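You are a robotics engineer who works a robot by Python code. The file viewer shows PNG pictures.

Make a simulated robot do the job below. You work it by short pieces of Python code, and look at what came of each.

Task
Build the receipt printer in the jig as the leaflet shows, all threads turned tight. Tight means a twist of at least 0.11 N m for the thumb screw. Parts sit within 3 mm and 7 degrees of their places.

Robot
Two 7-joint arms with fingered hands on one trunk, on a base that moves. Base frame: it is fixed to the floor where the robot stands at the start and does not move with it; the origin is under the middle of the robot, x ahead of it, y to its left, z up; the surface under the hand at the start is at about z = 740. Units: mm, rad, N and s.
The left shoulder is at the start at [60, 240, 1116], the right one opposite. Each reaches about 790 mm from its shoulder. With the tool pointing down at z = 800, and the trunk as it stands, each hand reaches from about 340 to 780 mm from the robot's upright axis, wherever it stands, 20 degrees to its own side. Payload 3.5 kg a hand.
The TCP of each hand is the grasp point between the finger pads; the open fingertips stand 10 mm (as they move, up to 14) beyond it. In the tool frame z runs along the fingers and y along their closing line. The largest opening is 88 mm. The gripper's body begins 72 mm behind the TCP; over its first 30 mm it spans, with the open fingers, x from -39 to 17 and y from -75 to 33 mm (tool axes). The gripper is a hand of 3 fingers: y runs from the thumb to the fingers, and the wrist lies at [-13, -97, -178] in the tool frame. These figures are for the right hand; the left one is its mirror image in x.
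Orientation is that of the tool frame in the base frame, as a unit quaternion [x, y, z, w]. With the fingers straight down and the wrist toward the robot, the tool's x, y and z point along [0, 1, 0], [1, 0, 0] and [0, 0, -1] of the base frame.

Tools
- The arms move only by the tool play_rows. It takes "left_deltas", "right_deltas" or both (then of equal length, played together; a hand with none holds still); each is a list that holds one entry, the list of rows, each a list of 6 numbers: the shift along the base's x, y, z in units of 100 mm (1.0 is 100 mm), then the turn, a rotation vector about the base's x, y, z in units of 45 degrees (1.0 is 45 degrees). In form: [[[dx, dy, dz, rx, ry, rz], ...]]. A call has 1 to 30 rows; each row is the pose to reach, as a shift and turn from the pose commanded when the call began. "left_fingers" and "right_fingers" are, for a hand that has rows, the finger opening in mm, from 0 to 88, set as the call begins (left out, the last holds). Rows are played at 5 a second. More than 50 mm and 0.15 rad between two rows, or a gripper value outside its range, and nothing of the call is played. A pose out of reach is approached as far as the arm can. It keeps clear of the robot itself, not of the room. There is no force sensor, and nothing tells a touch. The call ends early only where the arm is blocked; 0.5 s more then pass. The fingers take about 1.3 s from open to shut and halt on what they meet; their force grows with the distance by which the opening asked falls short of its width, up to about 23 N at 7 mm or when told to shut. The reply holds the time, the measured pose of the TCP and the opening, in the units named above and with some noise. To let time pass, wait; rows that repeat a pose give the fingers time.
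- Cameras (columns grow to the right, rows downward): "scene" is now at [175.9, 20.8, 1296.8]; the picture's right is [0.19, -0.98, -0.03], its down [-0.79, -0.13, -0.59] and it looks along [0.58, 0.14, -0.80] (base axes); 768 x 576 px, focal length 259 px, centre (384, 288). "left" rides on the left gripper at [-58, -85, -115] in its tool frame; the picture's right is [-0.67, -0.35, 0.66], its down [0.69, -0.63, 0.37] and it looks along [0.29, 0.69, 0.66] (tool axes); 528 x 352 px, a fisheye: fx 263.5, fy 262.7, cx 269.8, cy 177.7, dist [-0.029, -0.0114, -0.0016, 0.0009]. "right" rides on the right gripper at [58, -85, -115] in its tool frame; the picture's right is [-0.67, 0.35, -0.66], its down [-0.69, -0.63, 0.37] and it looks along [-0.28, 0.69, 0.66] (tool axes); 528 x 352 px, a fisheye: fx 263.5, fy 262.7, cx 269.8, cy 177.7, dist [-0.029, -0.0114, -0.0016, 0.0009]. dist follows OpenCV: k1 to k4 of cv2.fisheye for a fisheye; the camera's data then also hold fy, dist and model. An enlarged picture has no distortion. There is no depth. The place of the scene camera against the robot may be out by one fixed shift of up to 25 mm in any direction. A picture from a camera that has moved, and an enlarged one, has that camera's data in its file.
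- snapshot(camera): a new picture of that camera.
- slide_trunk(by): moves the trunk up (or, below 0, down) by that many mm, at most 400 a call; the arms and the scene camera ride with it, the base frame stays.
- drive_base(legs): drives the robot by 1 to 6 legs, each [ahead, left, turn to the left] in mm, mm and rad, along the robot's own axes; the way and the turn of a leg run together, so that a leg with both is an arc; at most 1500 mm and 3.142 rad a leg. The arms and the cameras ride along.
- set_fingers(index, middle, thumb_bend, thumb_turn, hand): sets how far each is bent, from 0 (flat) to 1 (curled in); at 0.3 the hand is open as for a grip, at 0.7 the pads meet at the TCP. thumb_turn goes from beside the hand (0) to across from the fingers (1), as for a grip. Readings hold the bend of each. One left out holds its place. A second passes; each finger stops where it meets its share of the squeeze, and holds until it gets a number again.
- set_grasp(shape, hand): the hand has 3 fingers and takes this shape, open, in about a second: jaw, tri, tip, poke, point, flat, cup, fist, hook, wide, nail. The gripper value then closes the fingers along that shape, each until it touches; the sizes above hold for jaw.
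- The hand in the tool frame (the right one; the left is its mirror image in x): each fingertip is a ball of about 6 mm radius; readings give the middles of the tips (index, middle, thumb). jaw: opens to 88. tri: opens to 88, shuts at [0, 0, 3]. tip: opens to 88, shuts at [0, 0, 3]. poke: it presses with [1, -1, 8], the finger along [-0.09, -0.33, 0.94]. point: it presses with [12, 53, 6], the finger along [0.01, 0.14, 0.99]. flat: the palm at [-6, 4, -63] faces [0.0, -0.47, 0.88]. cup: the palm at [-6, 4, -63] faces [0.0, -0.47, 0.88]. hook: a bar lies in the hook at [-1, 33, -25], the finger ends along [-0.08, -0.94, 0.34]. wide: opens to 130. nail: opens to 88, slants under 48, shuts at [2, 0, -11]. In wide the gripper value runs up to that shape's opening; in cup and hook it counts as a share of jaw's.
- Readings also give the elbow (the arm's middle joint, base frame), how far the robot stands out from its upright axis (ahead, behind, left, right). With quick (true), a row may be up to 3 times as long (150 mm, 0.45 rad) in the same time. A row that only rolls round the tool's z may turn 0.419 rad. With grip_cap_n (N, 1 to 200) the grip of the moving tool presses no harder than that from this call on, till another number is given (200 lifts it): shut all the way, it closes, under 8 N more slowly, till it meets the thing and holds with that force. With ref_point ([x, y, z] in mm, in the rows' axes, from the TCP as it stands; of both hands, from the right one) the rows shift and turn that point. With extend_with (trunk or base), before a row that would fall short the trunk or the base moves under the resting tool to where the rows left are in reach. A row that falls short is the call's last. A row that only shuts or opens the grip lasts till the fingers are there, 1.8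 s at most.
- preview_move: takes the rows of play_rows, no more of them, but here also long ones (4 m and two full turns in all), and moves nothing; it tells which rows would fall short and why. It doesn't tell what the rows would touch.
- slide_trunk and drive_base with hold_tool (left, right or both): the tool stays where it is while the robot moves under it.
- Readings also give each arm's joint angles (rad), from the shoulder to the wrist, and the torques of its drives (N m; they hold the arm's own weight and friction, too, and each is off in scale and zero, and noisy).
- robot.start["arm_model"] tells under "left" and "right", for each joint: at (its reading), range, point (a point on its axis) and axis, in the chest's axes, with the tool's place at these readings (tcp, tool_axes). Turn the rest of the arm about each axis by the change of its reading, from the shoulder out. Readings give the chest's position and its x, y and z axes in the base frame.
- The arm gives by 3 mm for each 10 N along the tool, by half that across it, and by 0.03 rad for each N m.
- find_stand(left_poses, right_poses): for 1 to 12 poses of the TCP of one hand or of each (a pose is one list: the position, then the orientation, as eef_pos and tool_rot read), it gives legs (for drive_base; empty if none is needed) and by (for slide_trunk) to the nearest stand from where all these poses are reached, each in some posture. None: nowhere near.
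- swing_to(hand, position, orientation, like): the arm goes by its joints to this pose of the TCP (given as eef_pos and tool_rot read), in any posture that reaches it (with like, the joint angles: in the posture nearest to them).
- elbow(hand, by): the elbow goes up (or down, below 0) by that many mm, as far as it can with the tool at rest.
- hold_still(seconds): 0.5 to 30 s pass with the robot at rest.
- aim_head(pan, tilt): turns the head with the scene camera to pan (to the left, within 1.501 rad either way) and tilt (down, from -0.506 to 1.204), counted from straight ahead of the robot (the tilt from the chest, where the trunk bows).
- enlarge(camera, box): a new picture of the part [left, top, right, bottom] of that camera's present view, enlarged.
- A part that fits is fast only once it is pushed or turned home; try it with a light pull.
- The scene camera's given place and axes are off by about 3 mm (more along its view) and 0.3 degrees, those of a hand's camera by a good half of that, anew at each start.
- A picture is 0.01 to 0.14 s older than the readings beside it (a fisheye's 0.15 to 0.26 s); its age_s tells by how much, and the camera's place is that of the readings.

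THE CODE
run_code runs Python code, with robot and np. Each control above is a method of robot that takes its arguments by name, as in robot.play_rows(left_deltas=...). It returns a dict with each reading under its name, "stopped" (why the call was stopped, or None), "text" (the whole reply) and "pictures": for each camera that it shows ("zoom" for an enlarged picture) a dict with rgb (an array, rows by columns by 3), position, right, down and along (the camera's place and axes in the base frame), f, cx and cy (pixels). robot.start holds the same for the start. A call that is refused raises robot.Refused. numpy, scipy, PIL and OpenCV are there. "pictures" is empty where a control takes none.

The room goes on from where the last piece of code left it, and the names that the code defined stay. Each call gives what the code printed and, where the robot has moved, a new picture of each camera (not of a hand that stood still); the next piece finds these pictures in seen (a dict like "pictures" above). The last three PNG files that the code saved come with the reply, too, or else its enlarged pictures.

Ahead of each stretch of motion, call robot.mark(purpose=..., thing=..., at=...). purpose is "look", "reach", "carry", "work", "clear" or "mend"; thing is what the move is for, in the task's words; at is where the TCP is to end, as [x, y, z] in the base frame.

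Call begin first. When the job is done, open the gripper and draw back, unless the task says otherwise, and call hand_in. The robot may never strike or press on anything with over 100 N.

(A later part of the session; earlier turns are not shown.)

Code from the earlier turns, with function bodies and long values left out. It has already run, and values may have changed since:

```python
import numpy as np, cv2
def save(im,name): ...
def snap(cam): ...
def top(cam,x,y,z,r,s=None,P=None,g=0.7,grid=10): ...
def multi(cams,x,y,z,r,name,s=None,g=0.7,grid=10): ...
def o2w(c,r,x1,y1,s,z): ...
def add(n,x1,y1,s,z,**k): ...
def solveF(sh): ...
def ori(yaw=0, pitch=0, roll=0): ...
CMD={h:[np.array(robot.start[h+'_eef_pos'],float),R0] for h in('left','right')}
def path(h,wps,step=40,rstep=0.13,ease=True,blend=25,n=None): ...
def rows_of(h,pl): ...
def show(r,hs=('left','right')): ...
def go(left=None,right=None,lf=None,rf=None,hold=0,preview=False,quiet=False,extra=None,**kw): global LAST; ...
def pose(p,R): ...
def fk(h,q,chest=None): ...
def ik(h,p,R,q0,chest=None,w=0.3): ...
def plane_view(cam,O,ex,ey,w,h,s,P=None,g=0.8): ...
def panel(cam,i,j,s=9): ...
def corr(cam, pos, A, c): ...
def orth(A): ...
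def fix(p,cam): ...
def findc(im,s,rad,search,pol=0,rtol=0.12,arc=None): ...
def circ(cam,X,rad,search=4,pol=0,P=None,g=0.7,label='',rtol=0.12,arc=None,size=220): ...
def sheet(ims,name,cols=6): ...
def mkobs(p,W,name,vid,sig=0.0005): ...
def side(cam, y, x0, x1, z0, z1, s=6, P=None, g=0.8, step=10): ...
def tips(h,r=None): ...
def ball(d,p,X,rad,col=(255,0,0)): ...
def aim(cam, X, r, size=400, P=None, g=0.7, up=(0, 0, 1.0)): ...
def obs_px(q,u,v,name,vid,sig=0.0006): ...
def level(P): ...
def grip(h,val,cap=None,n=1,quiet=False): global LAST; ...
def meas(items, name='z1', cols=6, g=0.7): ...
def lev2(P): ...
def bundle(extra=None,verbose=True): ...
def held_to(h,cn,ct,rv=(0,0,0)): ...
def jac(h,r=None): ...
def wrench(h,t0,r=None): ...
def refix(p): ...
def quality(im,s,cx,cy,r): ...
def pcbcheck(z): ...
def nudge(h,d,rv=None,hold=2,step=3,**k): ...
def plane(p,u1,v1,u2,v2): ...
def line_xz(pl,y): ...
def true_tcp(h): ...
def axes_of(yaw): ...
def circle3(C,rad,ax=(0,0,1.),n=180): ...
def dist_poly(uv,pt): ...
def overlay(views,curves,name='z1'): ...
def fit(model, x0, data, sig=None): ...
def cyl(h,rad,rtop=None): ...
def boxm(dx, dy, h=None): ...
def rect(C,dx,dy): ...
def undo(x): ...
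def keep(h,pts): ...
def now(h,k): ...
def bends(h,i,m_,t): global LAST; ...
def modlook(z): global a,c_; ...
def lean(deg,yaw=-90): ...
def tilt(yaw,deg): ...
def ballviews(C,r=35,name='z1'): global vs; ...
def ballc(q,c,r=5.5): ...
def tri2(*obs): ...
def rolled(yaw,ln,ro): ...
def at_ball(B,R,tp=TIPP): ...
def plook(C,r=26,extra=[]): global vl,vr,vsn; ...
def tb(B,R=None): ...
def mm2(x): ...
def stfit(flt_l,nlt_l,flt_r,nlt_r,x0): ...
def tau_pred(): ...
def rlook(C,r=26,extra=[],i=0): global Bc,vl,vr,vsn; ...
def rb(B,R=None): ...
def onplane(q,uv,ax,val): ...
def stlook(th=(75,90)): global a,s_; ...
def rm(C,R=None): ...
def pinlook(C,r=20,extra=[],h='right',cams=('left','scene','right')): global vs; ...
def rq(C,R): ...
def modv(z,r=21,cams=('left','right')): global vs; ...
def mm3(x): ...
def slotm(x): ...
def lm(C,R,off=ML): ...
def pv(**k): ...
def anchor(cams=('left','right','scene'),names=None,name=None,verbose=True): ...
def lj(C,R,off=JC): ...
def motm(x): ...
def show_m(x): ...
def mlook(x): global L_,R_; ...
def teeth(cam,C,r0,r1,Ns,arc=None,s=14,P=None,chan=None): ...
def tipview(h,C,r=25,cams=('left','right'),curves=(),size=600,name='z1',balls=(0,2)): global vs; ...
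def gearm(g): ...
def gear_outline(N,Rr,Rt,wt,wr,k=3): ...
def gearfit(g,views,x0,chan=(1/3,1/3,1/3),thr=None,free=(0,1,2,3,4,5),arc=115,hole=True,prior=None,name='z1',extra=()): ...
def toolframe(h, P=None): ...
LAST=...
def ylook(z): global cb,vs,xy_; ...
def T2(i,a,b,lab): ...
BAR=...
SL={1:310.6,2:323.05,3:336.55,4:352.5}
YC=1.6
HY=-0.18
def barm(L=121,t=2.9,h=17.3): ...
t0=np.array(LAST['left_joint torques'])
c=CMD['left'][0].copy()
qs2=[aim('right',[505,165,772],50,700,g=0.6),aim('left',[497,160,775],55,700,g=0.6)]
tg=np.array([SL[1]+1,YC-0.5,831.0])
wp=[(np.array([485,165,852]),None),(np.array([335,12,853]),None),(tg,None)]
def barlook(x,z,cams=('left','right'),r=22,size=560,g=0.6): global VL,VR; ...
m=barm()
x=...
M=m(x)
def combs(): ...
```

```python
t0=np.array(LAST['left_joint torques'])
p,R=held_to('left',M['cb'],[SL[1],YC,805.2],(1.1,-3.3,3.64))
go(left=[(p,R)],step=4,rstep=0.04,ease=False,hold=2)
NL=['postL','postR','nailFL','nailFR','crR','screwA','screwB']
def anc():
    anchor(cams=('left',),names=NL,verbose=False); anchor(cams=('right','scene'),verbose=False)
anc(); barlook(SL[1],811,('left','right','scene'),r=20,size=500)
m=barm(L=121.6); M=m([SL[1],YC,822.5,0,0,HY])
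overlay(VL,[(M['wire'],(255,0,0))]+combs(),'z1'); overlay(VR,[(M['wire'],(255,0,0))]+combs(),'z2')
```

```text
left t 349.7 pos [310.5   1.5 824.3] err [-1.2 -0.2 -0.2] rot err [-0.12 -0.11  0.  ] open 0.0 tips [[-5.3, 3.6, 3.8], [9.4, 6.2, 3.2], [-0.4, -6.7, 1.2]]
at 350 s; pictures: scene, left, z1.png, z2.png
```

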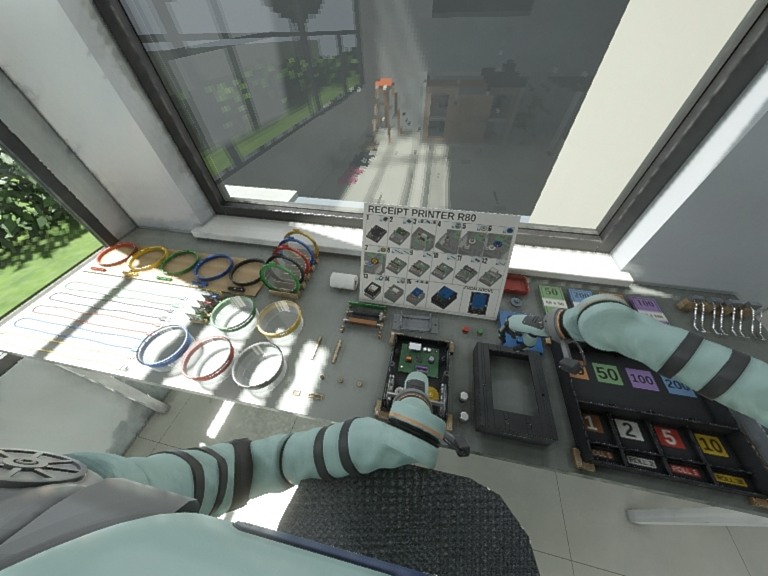

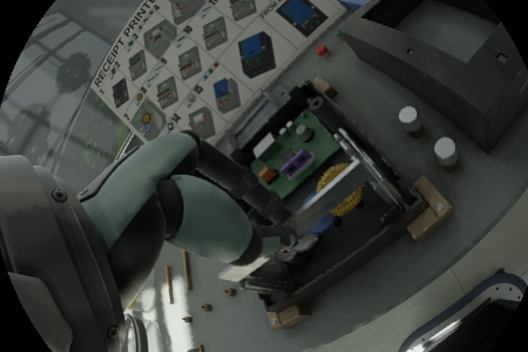

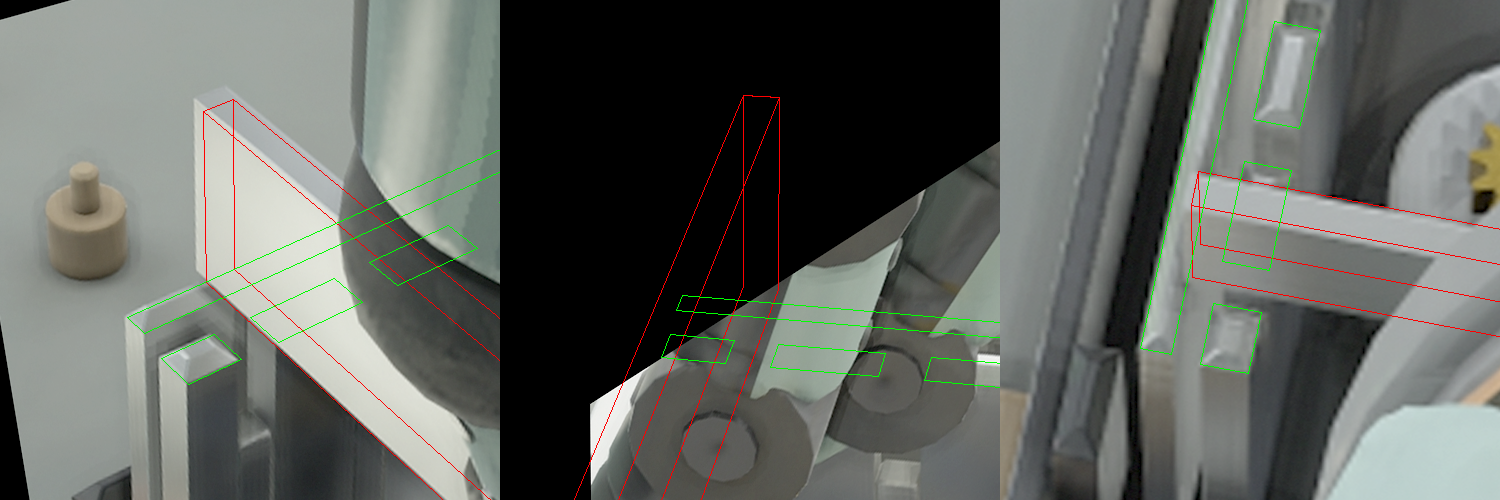

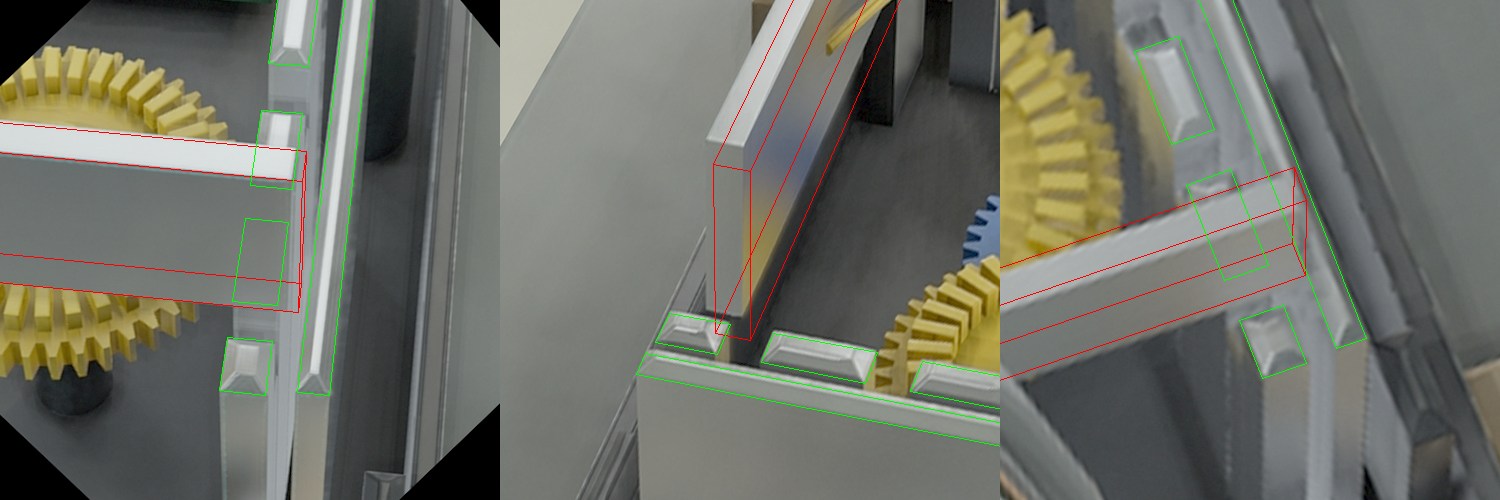

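```python
x=fit(m,[310,1.6,823,0,0,0],[(VL[0],'Lft',[(194,99)]),(VL[0],'Lrt',[(225,86)]),(VL[0],'Lfb',[(196,269)]),(VL[2],'Lft',[(186,209)]),(VL[2],'Lrt',[(193,175)]),
 (VR[0],'Rft',[(293,179)]),(VR[0],'Rrt',[(297,149)]),(VR[0],'Rfb',[(286,310)]),(VR[1],'Rft',[(206,140)]),(VR[1],'Rrt',[(243,147)]),(VR[1],'Rfb',[(207,311)]),(VR[1],'Rrb',[(242,317)]),(VR[2],'Rfb',[(293,281)])])
M=m(x); print(M['Lb'].round(2),M['Rb'].round(2),M['cb'].round(2))
```

```text
fit [309.86   2.31 823.82  -0.22  -0.17  -0.35] res px [-2. -1. -2. -0.  0.  2. -5. -3. -4. -3. -1. -1. -0. -2.  3. -0. -1.  1. -2.  1.  0.  1. -0.  2.  9. -0.]
[310.28  63.04 806.29] [309.54 -58.56 806.75] [309.91   2.24 806.52]
at 350 s; pictures: none, as the robot has not moved
```

```python
p,R=held_to('left',M['cb'],[SL[1]-0.1,YC+0.05,805.0],(0.2,0.2,0.15))
go(left=[(p,R),(p-[0,0,6],R)],step=2,ease=False,blend=0,hold=1); print(wrench('left',t0))
anc(); barlook(SL[1],806,('left','right','scene'),r=20,size=500)
M=m([SL[1],YC,816.3,0,0,HY])
overlay(VL,[(M['wire'],(255,0,0))],'z1'); overlay(VR,[(M['wire'],(255,0,0))],'z2')
```

```text
left t 350.9 pos [311.3   0.6 817.3] err [-1.1 -0.5  0.3] rot err [0.06 0.11 0.03] open 0.0 tips [[-5.3, 3.6, 3.8], [9.4, 6.2, 3.2], [-0.4, -6.7, 1.2]]
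(array([ 0.57,  0.44,  0.74, -0.04,  0.28, -0.09]), array([-0.4,  0.1,  0.1]))
at 351 s; pictures: scene, left, z1.png, z2.png
```

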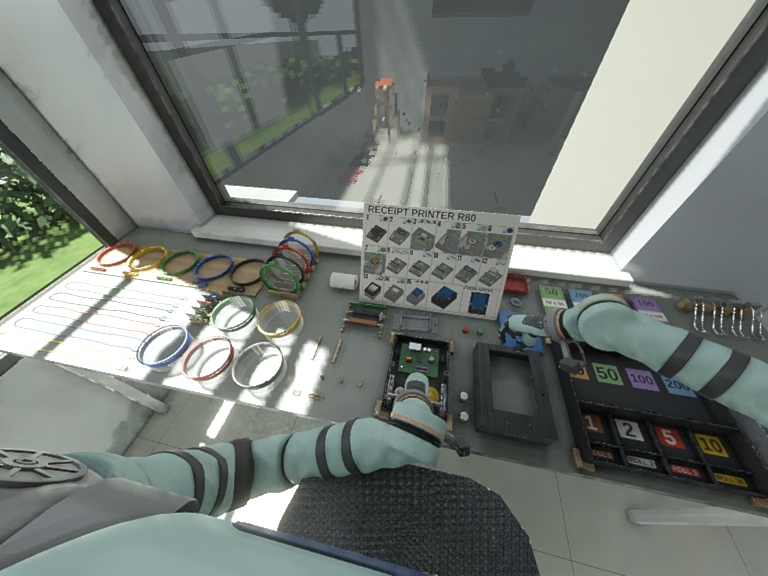

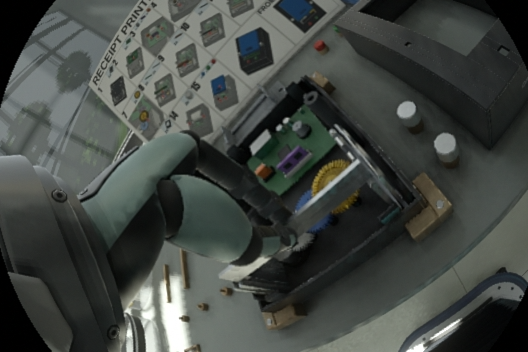

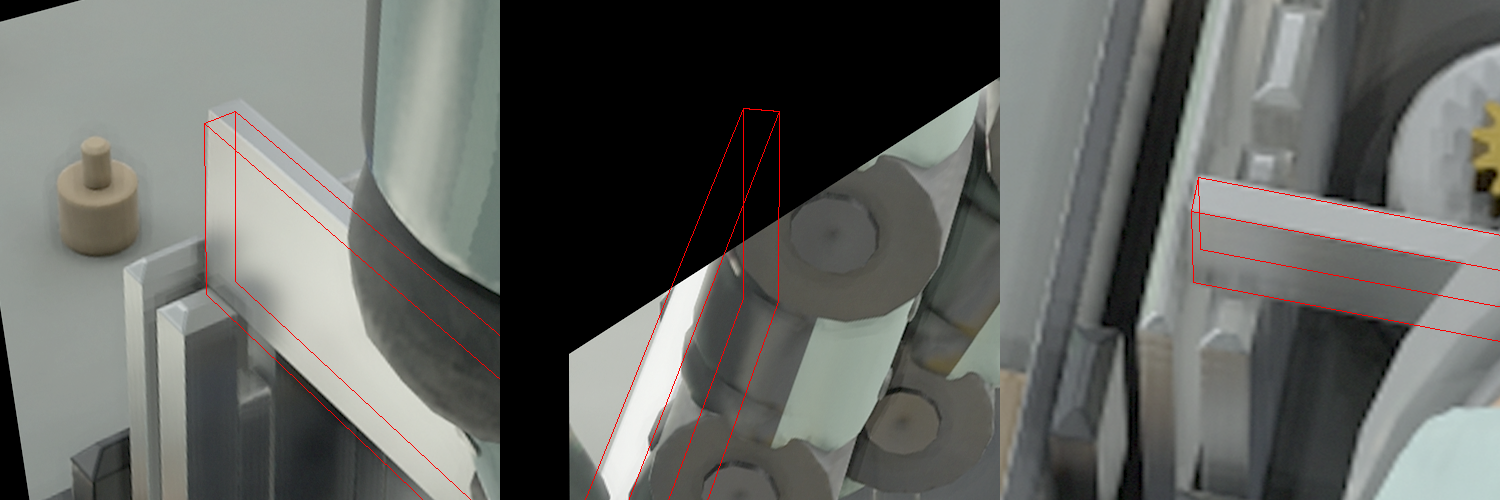

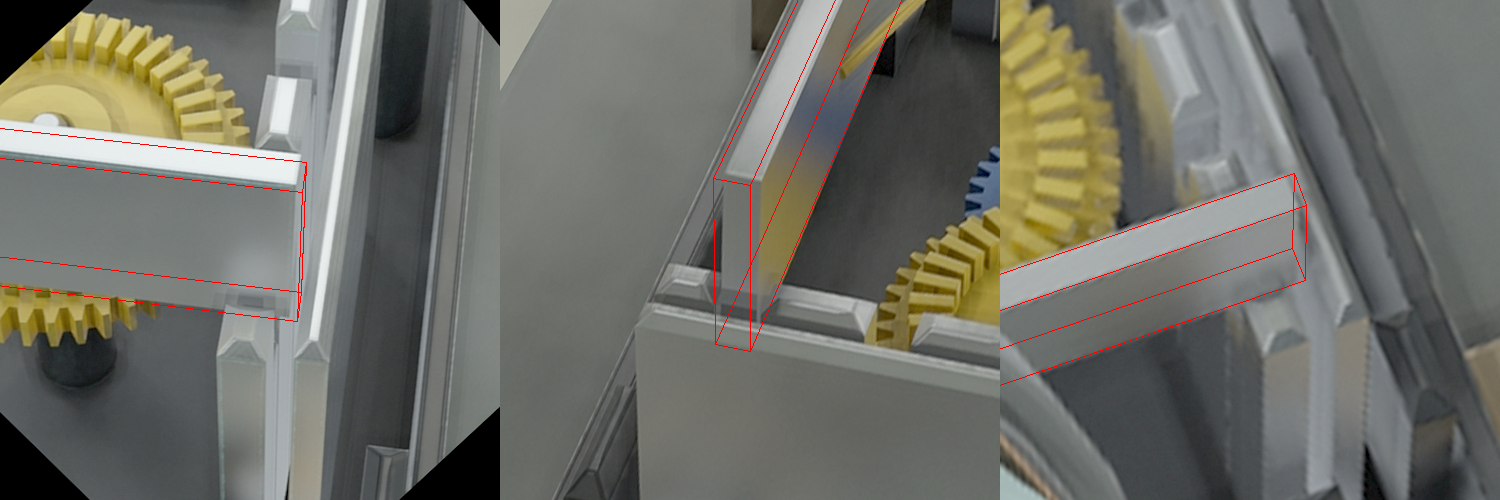

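```python
robot.mark(purpose='work',thing='grey bar',at=list(CMD['left'][0]+[-0.4,0,-8.2]))
nudge('left',[-0.4,0,-8.2],hold=1,step=2.5); print(wrench('left',t0))
anc(); barlook(SL[1],802,('left','right','scene'),r=20,size=500)
M=m([SL[1],YC,810.5,0,0,HY])
overlay(VL,[(M['wire'],(255,0,0))],'z1'); overlay(VR,[(M['wire'],(255,0,0))],'z2')
```

```text
left t 352.0 pos [311.2  -0.  809.3] err [-0.8 -1.1  0.5] rot err [0.15 0.03 0.03] open 0.0 tips [[-5.3, 3.6, 3.8], [9.4, 6.2, 3.2], [-0.4, -6.7, 1.2]]
   torques [3.64, -2.55, 1.74, 4.3, -0.08, -0.18, 0.04]
(array([ 0.99, -0.35,  1.06, -0.02, -0.09, -0.08]), array([ 1. , -0.4,  1.3]))
at 352 s; pictures: scene, left, z1.png, z2.png
```

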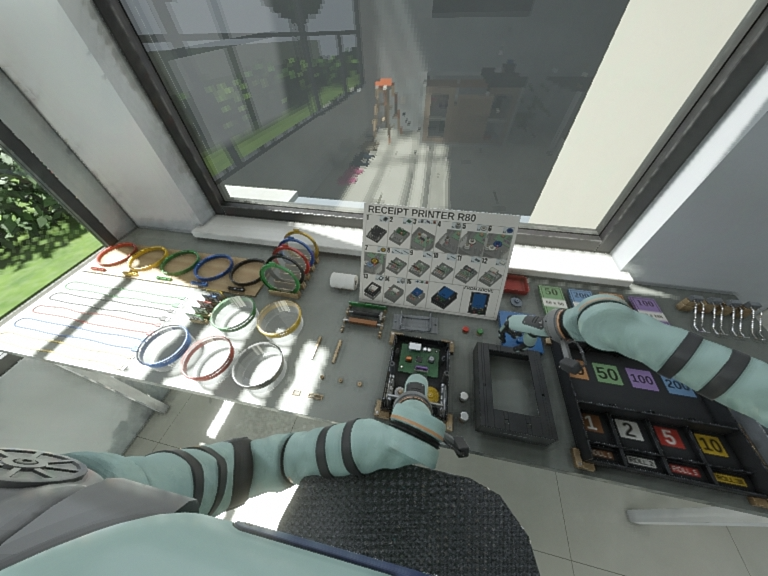

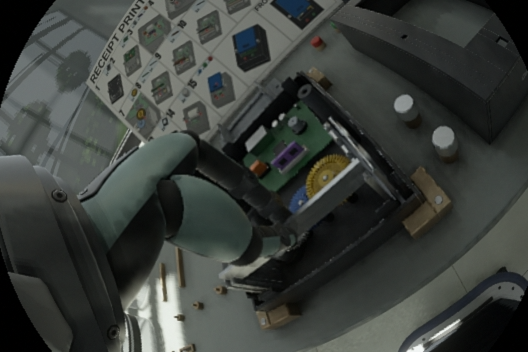

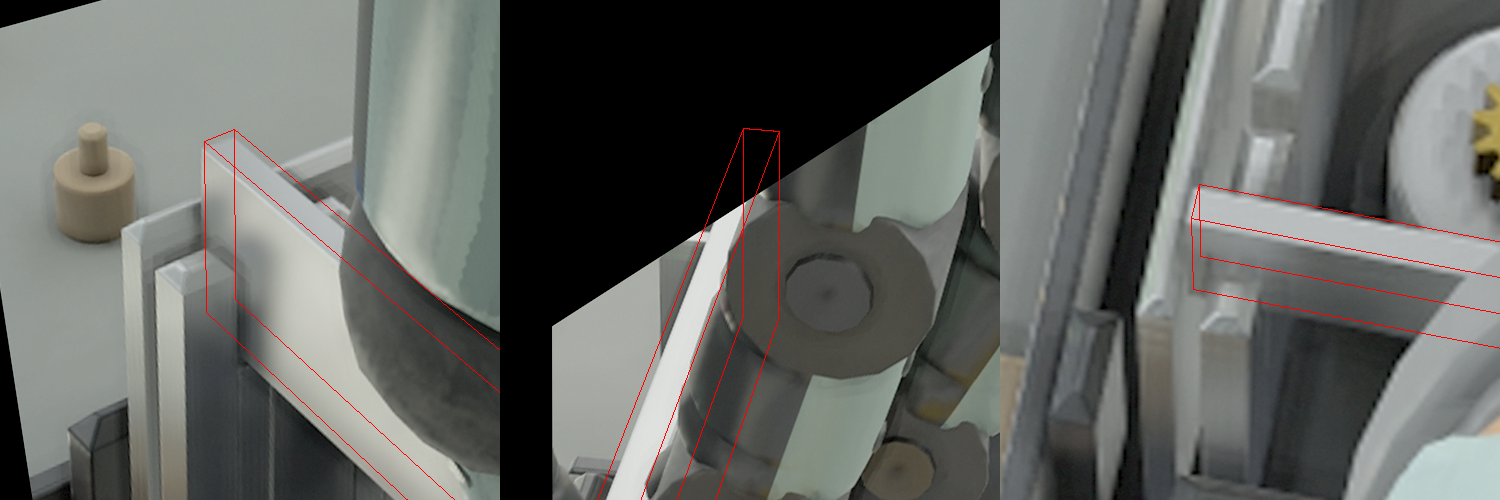

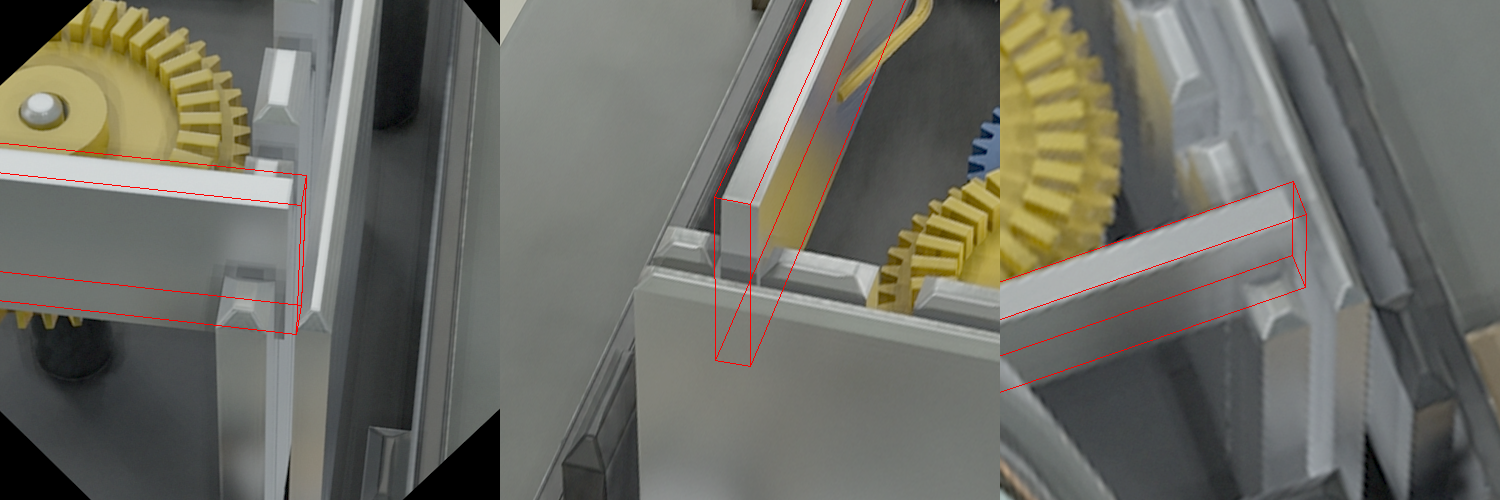

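```python
nudge('left',[0,0,-2.2],hold=1,step=2.5); print(wrench('left',t0))
c=CMD['left'][0].copy()
robot.mark(purpose='clear',thing='grey bar',at=list(c+[0,0,40]))
go(left=[(c+[0,0,2.0],None)],lf=15,n=2,ease=False)
Gn=BAR['green']; RG=ori(3.6,-5,0)
wp=[(c+[0,0,25],None),(np.array([345,35,852]),ori(3.6,-4,0)),(np.array([530,160,835]),RG),(np.array([Gn[0]-1,175.0,786]),RG),(np.array([Gn[0]+0.5,175.0,775]),RG)]
if pv(left=wp,blend=16):
    robot.mark(purpose='reach',thing='green bar',at=list(wp[-1][0]))
    go(left=wp,blend=16,hold=3)
anchor(verbose=False)
tp=tipview('left',Gn+[5,0,15],45,cams=('left','right'),balls=(0,1,2),size=700,curves=[(barm()([*Gn,0,0,0])['wire'],(255,0,0))])
v2=[aim(c_,[325,0,800],70,700,g=0.6) for c_ in('right','scene')]
overlay(v2,[(m([SL[1],YC,809.5,0,0,HY])['wire'],(255,0,0))],'z2')
```

```text
left t 352.5 pos [310.8   1.1 808.7] err [-1.2  0.   2.1] rot err [0.15 0.03 0.03] open 0.0 tips [[-5.3, 3.6, 3.8], [9.4, 6.2, 3.2], [-0.4, -6.7, 1.2]]
   torques [3.13, -1.75, 1.53, 2.8, 0.25, 0.03, 0.0]
(array([-1.  ,  0.82,  6.06, -0.08, -0.14, -0.05]), array([-0.6,  0.5,  6.3]))
left t 353.4 pos [312.1   1.  807.1] err [ 0.1 -0.1 -1.5] rot err [0.06 0.11 0.03] open 5.5 tips [[-4.8, 8.3, 4.0], [8.5, 9.9, 2.9], [1.0, -10.0, 2.5]]
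every row is in reach
left t 356.3 pos [583.3 175.  773.5] err [ 0.5  0.  -1.5] rot err [ 0.08  0.22 -0.03] open 12.7 tips [[-5.6, 13.2, 4.3], [8.8, 13.2, 4.2], [-0.3, -14.4, 3.0]]
true tcp [583.3 175.  773.5] tips [[597.1, 170.3, 770.3], [596.2, 184.6, 770.4], [569.2, 173.8, 769.3]]
at 356 s; pictures: scene, left, z1.png, z2.png
```

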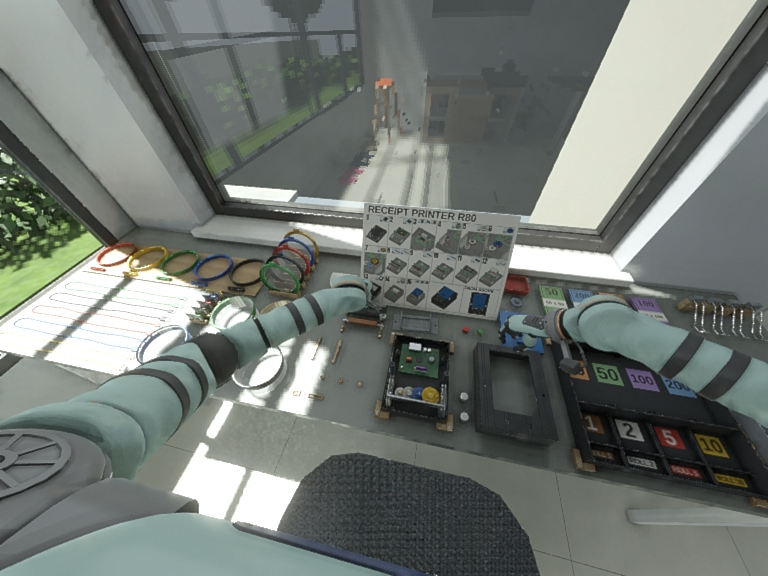

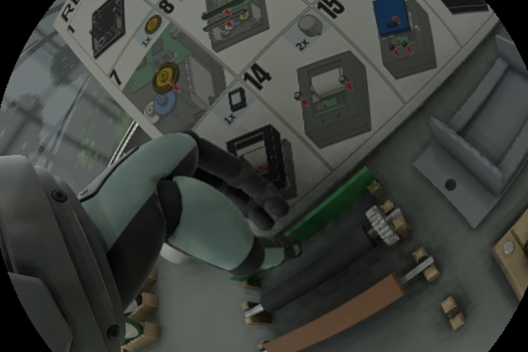

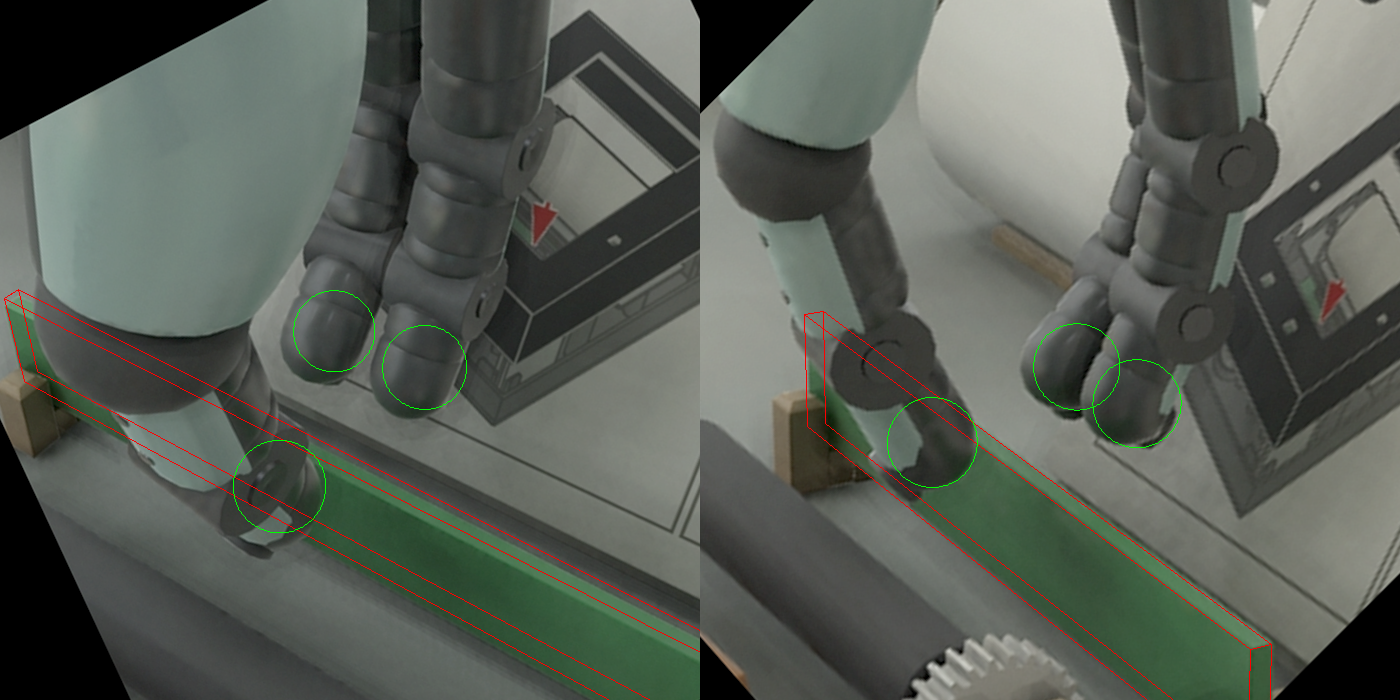

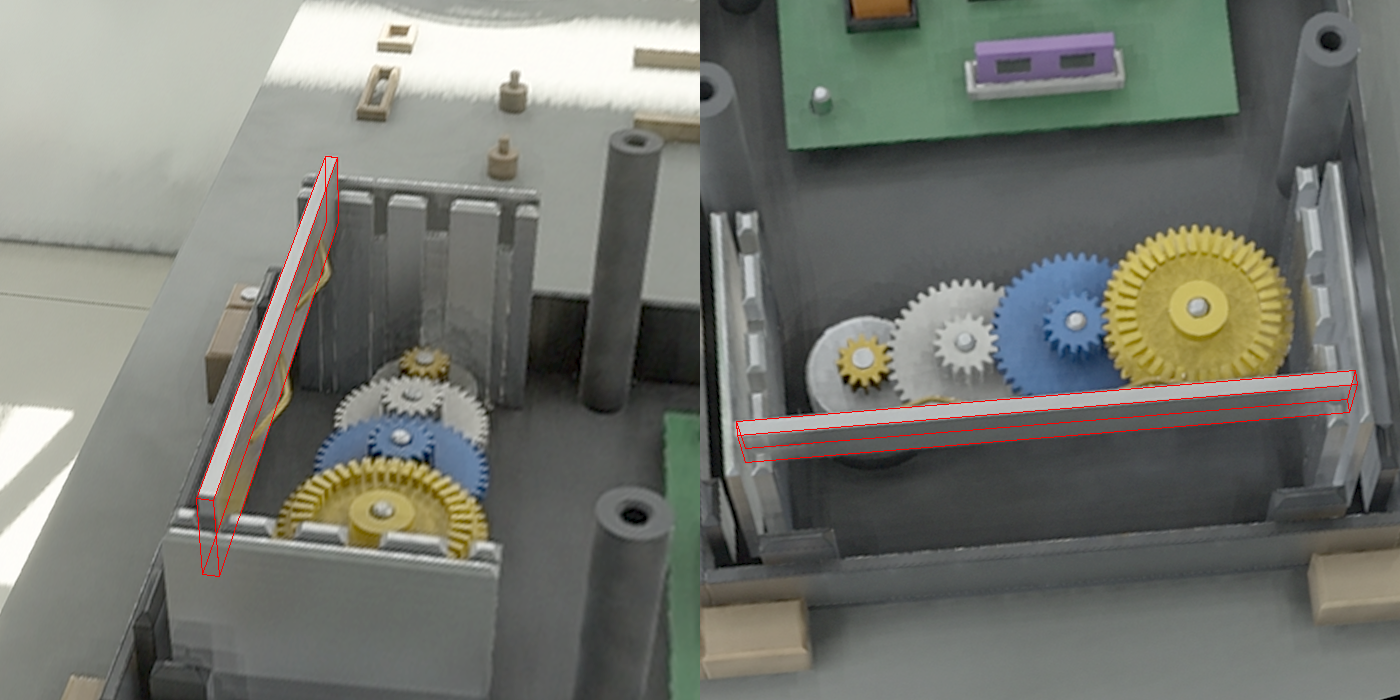

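```python
t0=np.array(LAST['left_joint torques']); c=CMD['left'][0].copy()
go(left=[(c+[-0.5,0.3,-12.3],None)],lf=11.5,step=4,hold=1); w=wrench('left',t0); print(w)
if w[1][2]<3.5:
    grip('left',0,cap=6); print(wrench('left',t0))
anchor(verbose=False,cams=('right',))
tp=tipview('left',Gn+[0,0,0],35,cams=('left','right'),balls=(),size=700,curves=[(barm()([*Gn,0,0,0])['wire'],(255,0,0))])
```

```text
left t 357.7 pos [582.1 176.2 762.7] err [-0.2  0.9  0. ] rot err [ 0.08  0.22 -0.03] open 10.8 tips [[-4.8, 11.3, 3.7], [9.1, 11.3, 4.3], [-0.7, -13.3, 3.6]]
(array([-6.14,  1.49,  3.55, -0.16, -0.56,  0.02]), array([-3.1,  0.6,  2.7]))
left t 358.6 pos [582.3 176.2 762.7] err [0.  0.9 0. ] rot err [ 0.08  0.22 -0.03] open 0.1 tips [[-4.7, 4.3, 3.4], [10.6, 5.2, 2.9], [0.3, -7.8, 3.0]]
(array([-4.42,  1.18,  2.99, -0.13, -0.36, -0.02]), array([-2.3,  0.4,  2.4]))
true tcp [582.3 176.2 762.7] tips []
at 359 s; pictures: scene, left, z1.png
```

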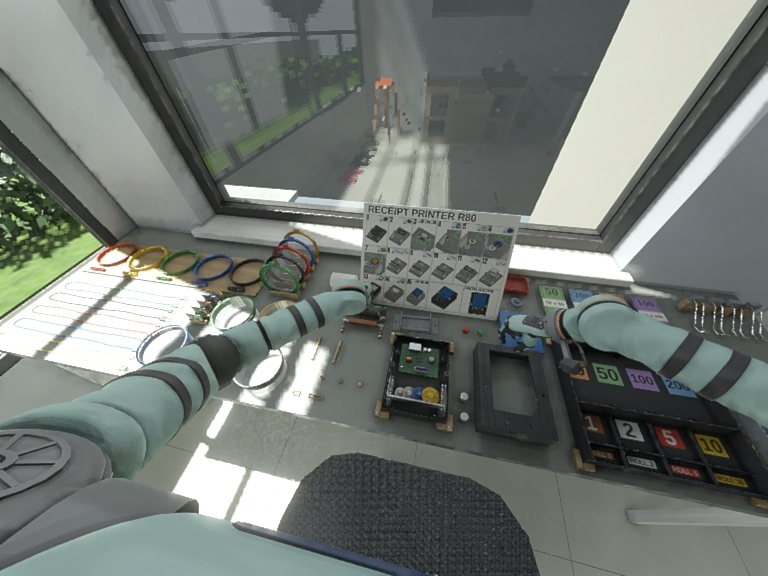

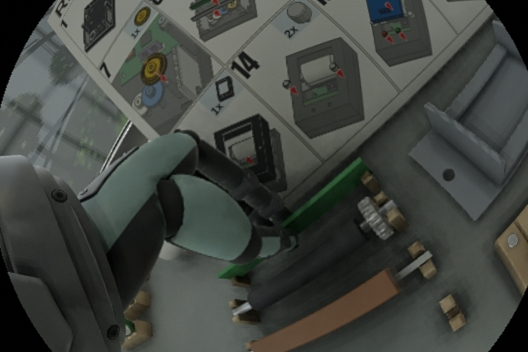

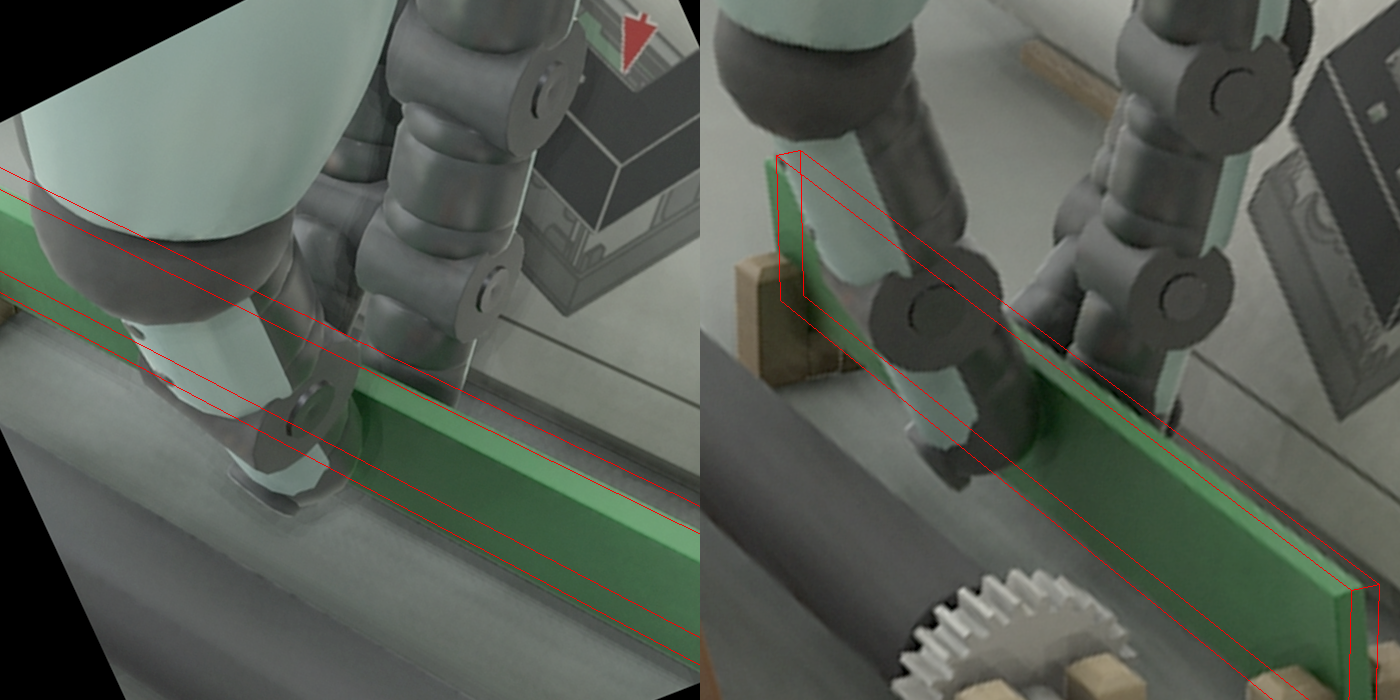

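```python
c=CMD['left'][0].copy()
tg=np.array([SL[4]+1.0,YC-0.3,827.5]); RG2=ori(3.6,-3.5,1.0)
robot.mark(purpose='carry',thing='green bar',at=list(tg))
go(left=[(c+[-0.5,0,16],None)],n=2,ease=False,quiet=True)
wp=[(np.array([570,165,848]),None),(np.array([370,12,852]),RG2),(tg+[0,0,8],RG2),(tg,RG2)]
if pv(left=wp,blend=14):
    go(left=wp,blend=14,hold=2)
anc(); barlook(SL[4],815,('left','right','scene'),r=24,size=500)
M=m([SL[4],YC,828,0,0,HY])
overlay(VL,[(M['wire'],(255,0,0))]+combs(),'z1'); overlay(VR,[(M['wire'],(255,0,0))]+combs(),'z2')
```

```text
every row is in reach
left t 362.0 pos [353.3   3.3 826.3] err [-0.2  2.  -1.2] rot err [0.26 0.15 0.03] open 0.1 tips [[-4.7, 4.3, 3.4], [10.6, 5.2, 2.9], [0.4, -7.0, 3.2]]
at 362 s; pictures: scene, left, z1.png, z2.png
```

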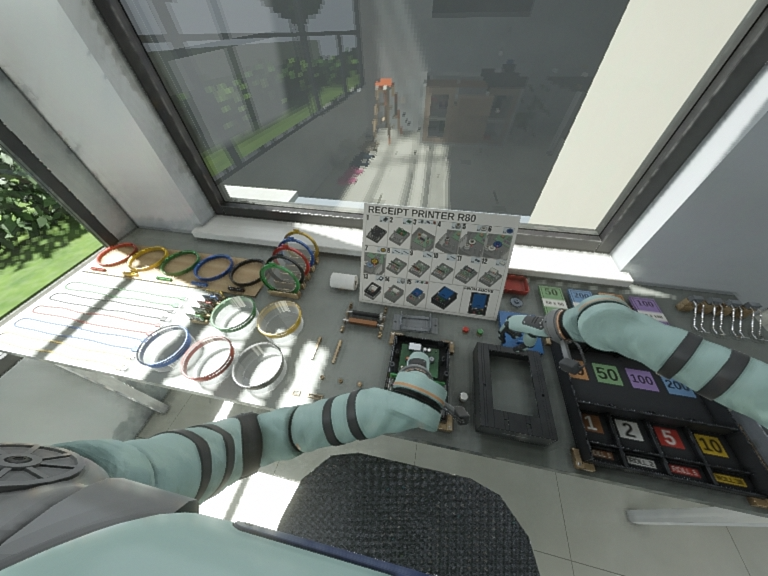

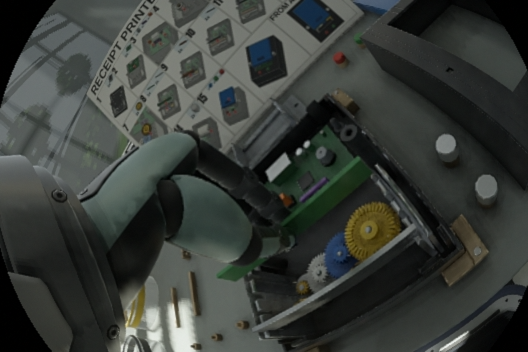

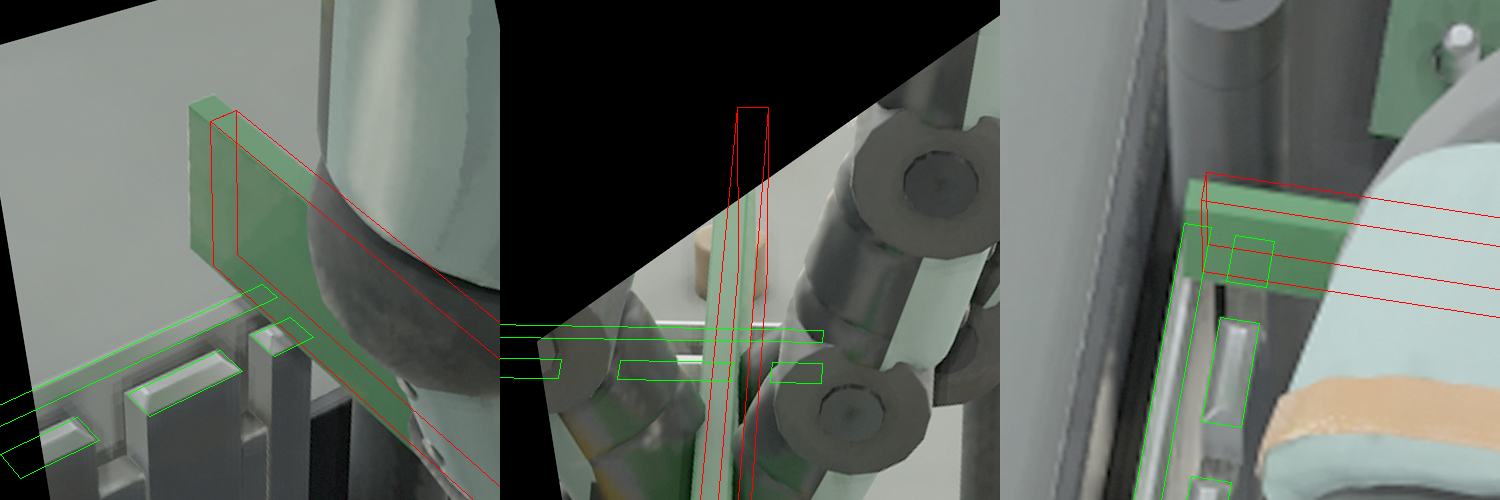

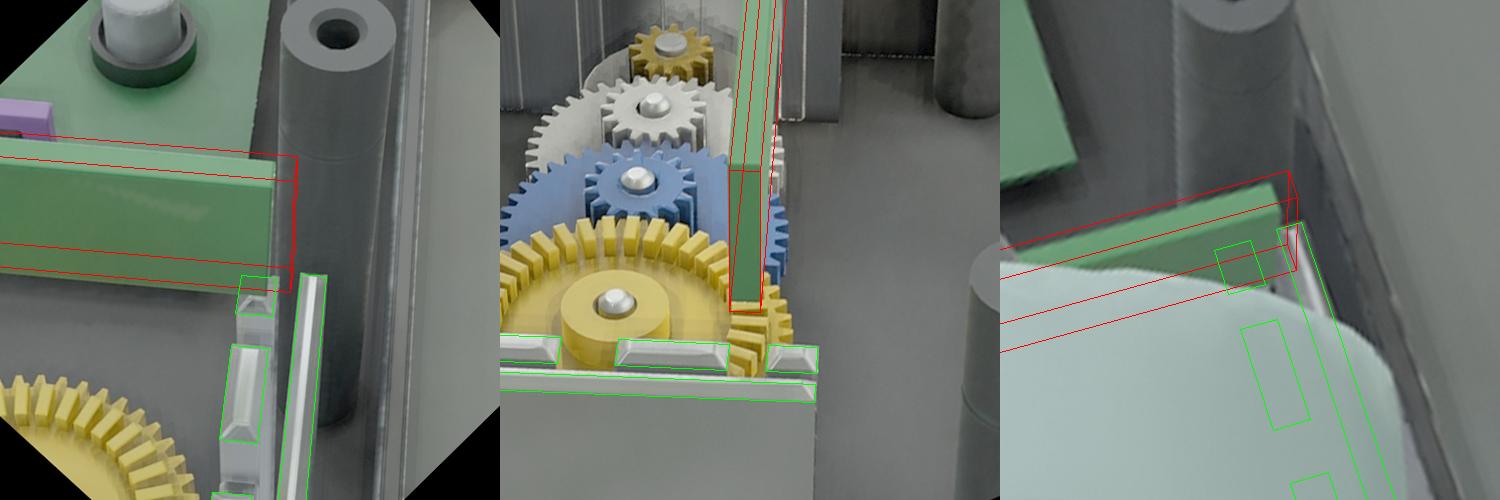

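```python
m=barm(L=121.4,h=17.1)
x=fit(m,[352,3,827,0,0,0],[(VL[0],'Lft',[(188,104)]),(VL[0],'Lrt',[(214,95)]),(VL[0],'Lfb',[(190,248)]),(VL[2],'Lft',[(185,208)]),(VL[2],'Lrt',[(190,179)]),(VL[2],'Lfb',[(183,278)]),
 (VR[0],'Rft',[(273,186)]),(VR[0],'Rrt',[(276,161)]),(VR[0],'Rfb',[(269,297)]),(VR[1],'Rft',[(229,165)]),(VR[1],'Rrt',[(259,165)]),(VR[1],'Rfb',[(231,301)]),(VR[1],'Rrb',[(260,302)]),(VR[2],'Rft',[(280,209)]),(VR[2],'Rrt',[(272,182)])])
M=m(x); print(M['Lb'].round(2),M['Rb'].round(2),M['cb'].round(2))
t0=np.array(LAST['left_joint torques'])
p,R=held_to('left',M['cb'],[SL[4],YC+0.2,804.8],(-x[3],-x[4],HY-x[5]))
go(left=[(p,R)],step=4,rstep=0.04,ease=False,hold=2)
anc(); barlook(SL[4],811,('left','right','scene'),r=20,size=500)
M=m([SL[4],YC,821.9,0,0,HY])
overlay(VL,[(M['wire'],(255,0,0))]+combs(),'z1'); overlay(VR,[(M['wire'],(255,0,0))]+combs(),'z2')
```

```text
fit [351.61   3.21 828.42   1.09  -0.15   0.46] res px [-0.  2. -1.  0. -0. -0. -2. -1. -2. -0. -2. -2.  2.  1.  2.  1.  1. -2. -1. -0.  0.  1. -1.  0. -0.  0.  1. -1. -1. -1.]
[351.17  64.22 812.48] [352.14 -57.16 810.17] [351.65   3.53 811.32]
left t 363.0 pos [352.1  -0.7 820.8] err [-2.3 -0.5 -0.2] rot err [-0.18  0.21  0.13] open 0.1 tips [[-4.7, 4.3, 3.4], [10.6, 5.2, 2.9], [0.4, -7.0, 3.2]]
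at 363 s; pictures: scene, left, z1.png, z2.png
```

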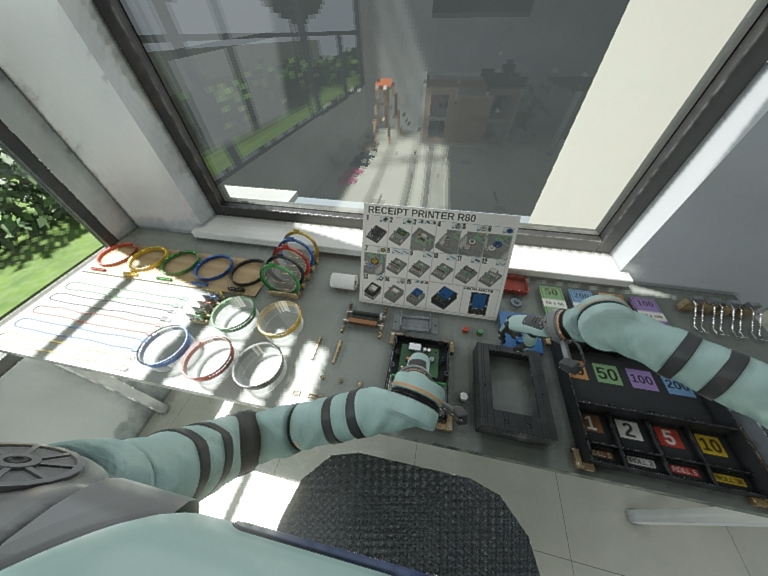

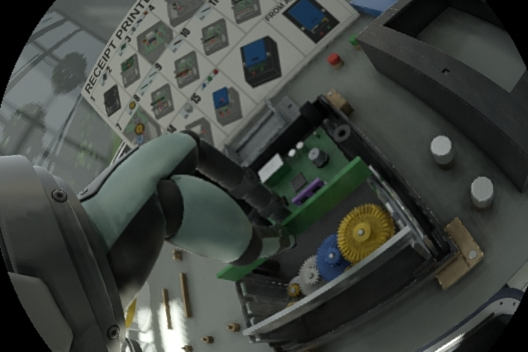

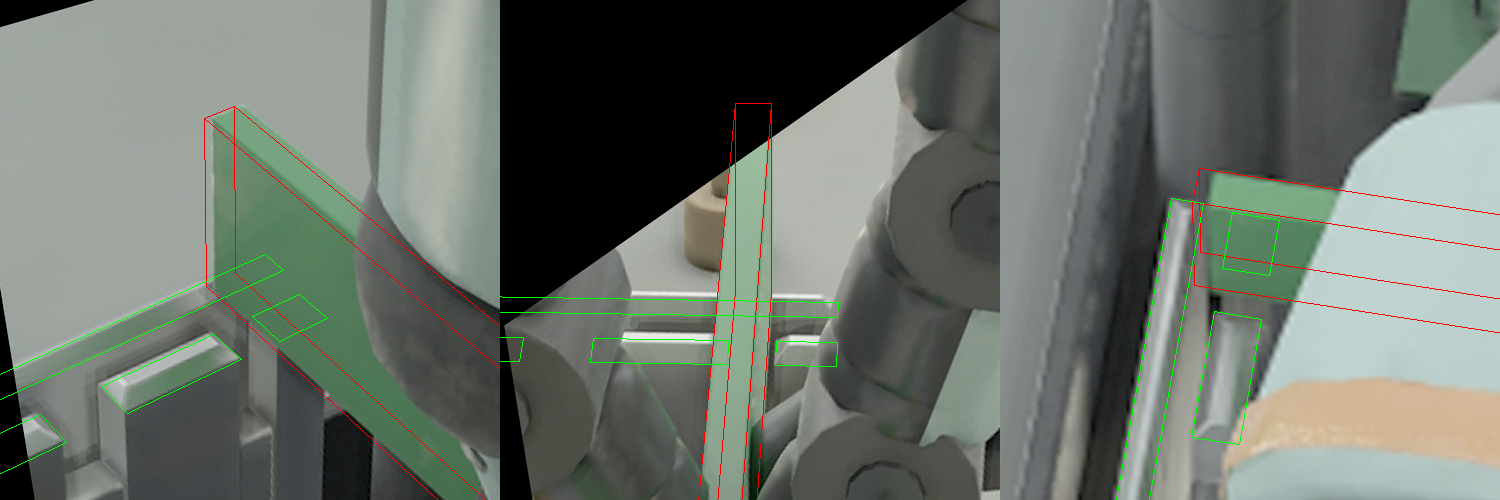

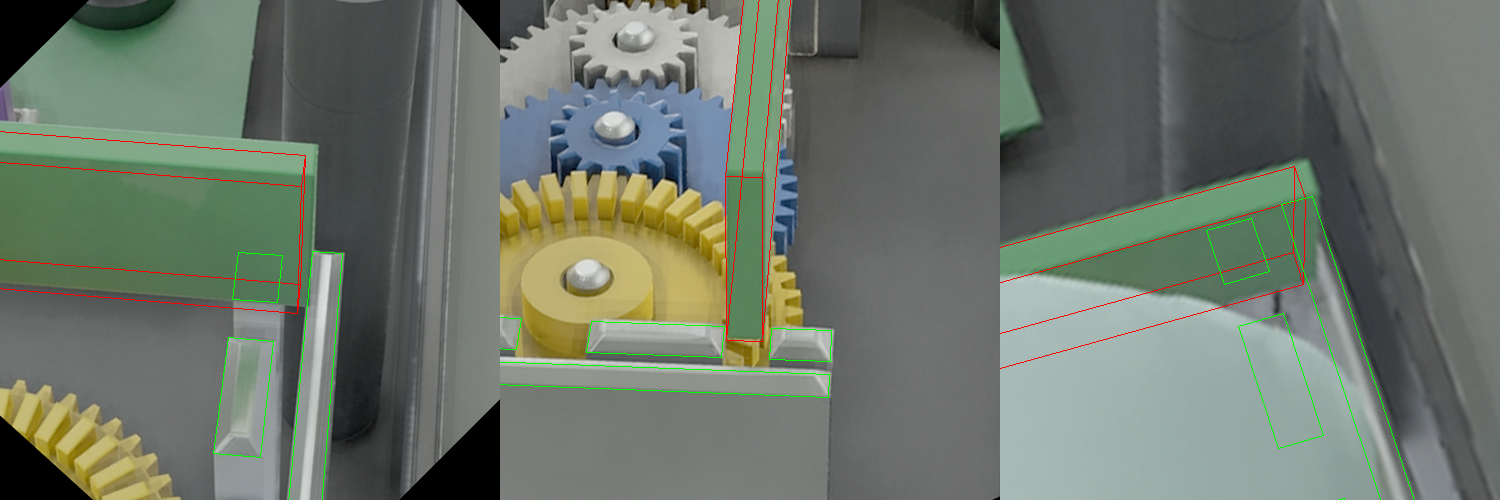

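```python
c=CMD['left'][0].copy()
go(left=[(c+[0,0.75,-0.8],None),(c+[0,0.75,-6.8],None)],step=2,ease=False,blend=0,hold=1); w=wrench('left',t0); print(w)
anc(); barlook(SL[4],806,('left','right','scene'),r=20,size=500)
M=m([SL[4],YC,815.8,0,0,HY])
overlay(VL,[(M['wire'],(255,0,0))],'z1'); overlay(VR,[(M['wire'],(255,0,0))],'z2')
```

```text
left t 364.0 pos [353.5   1.4 814. ] err [-0.9  0.8 -0.2] rot err [-0.18  0.21  0.13] open 0.1 tips [[-4.7, 4.3, 3.4], [10.6, 5.2, 2.9], [0.4, -7.0, 3.2]]
(array([-1.31, -0.66,  0.03,  0.18, -0.14,  0.06]), array([-1.2,  0.4,  0.6]))
at 364 s; pictures: scene, left, z1.png, z2.png
```

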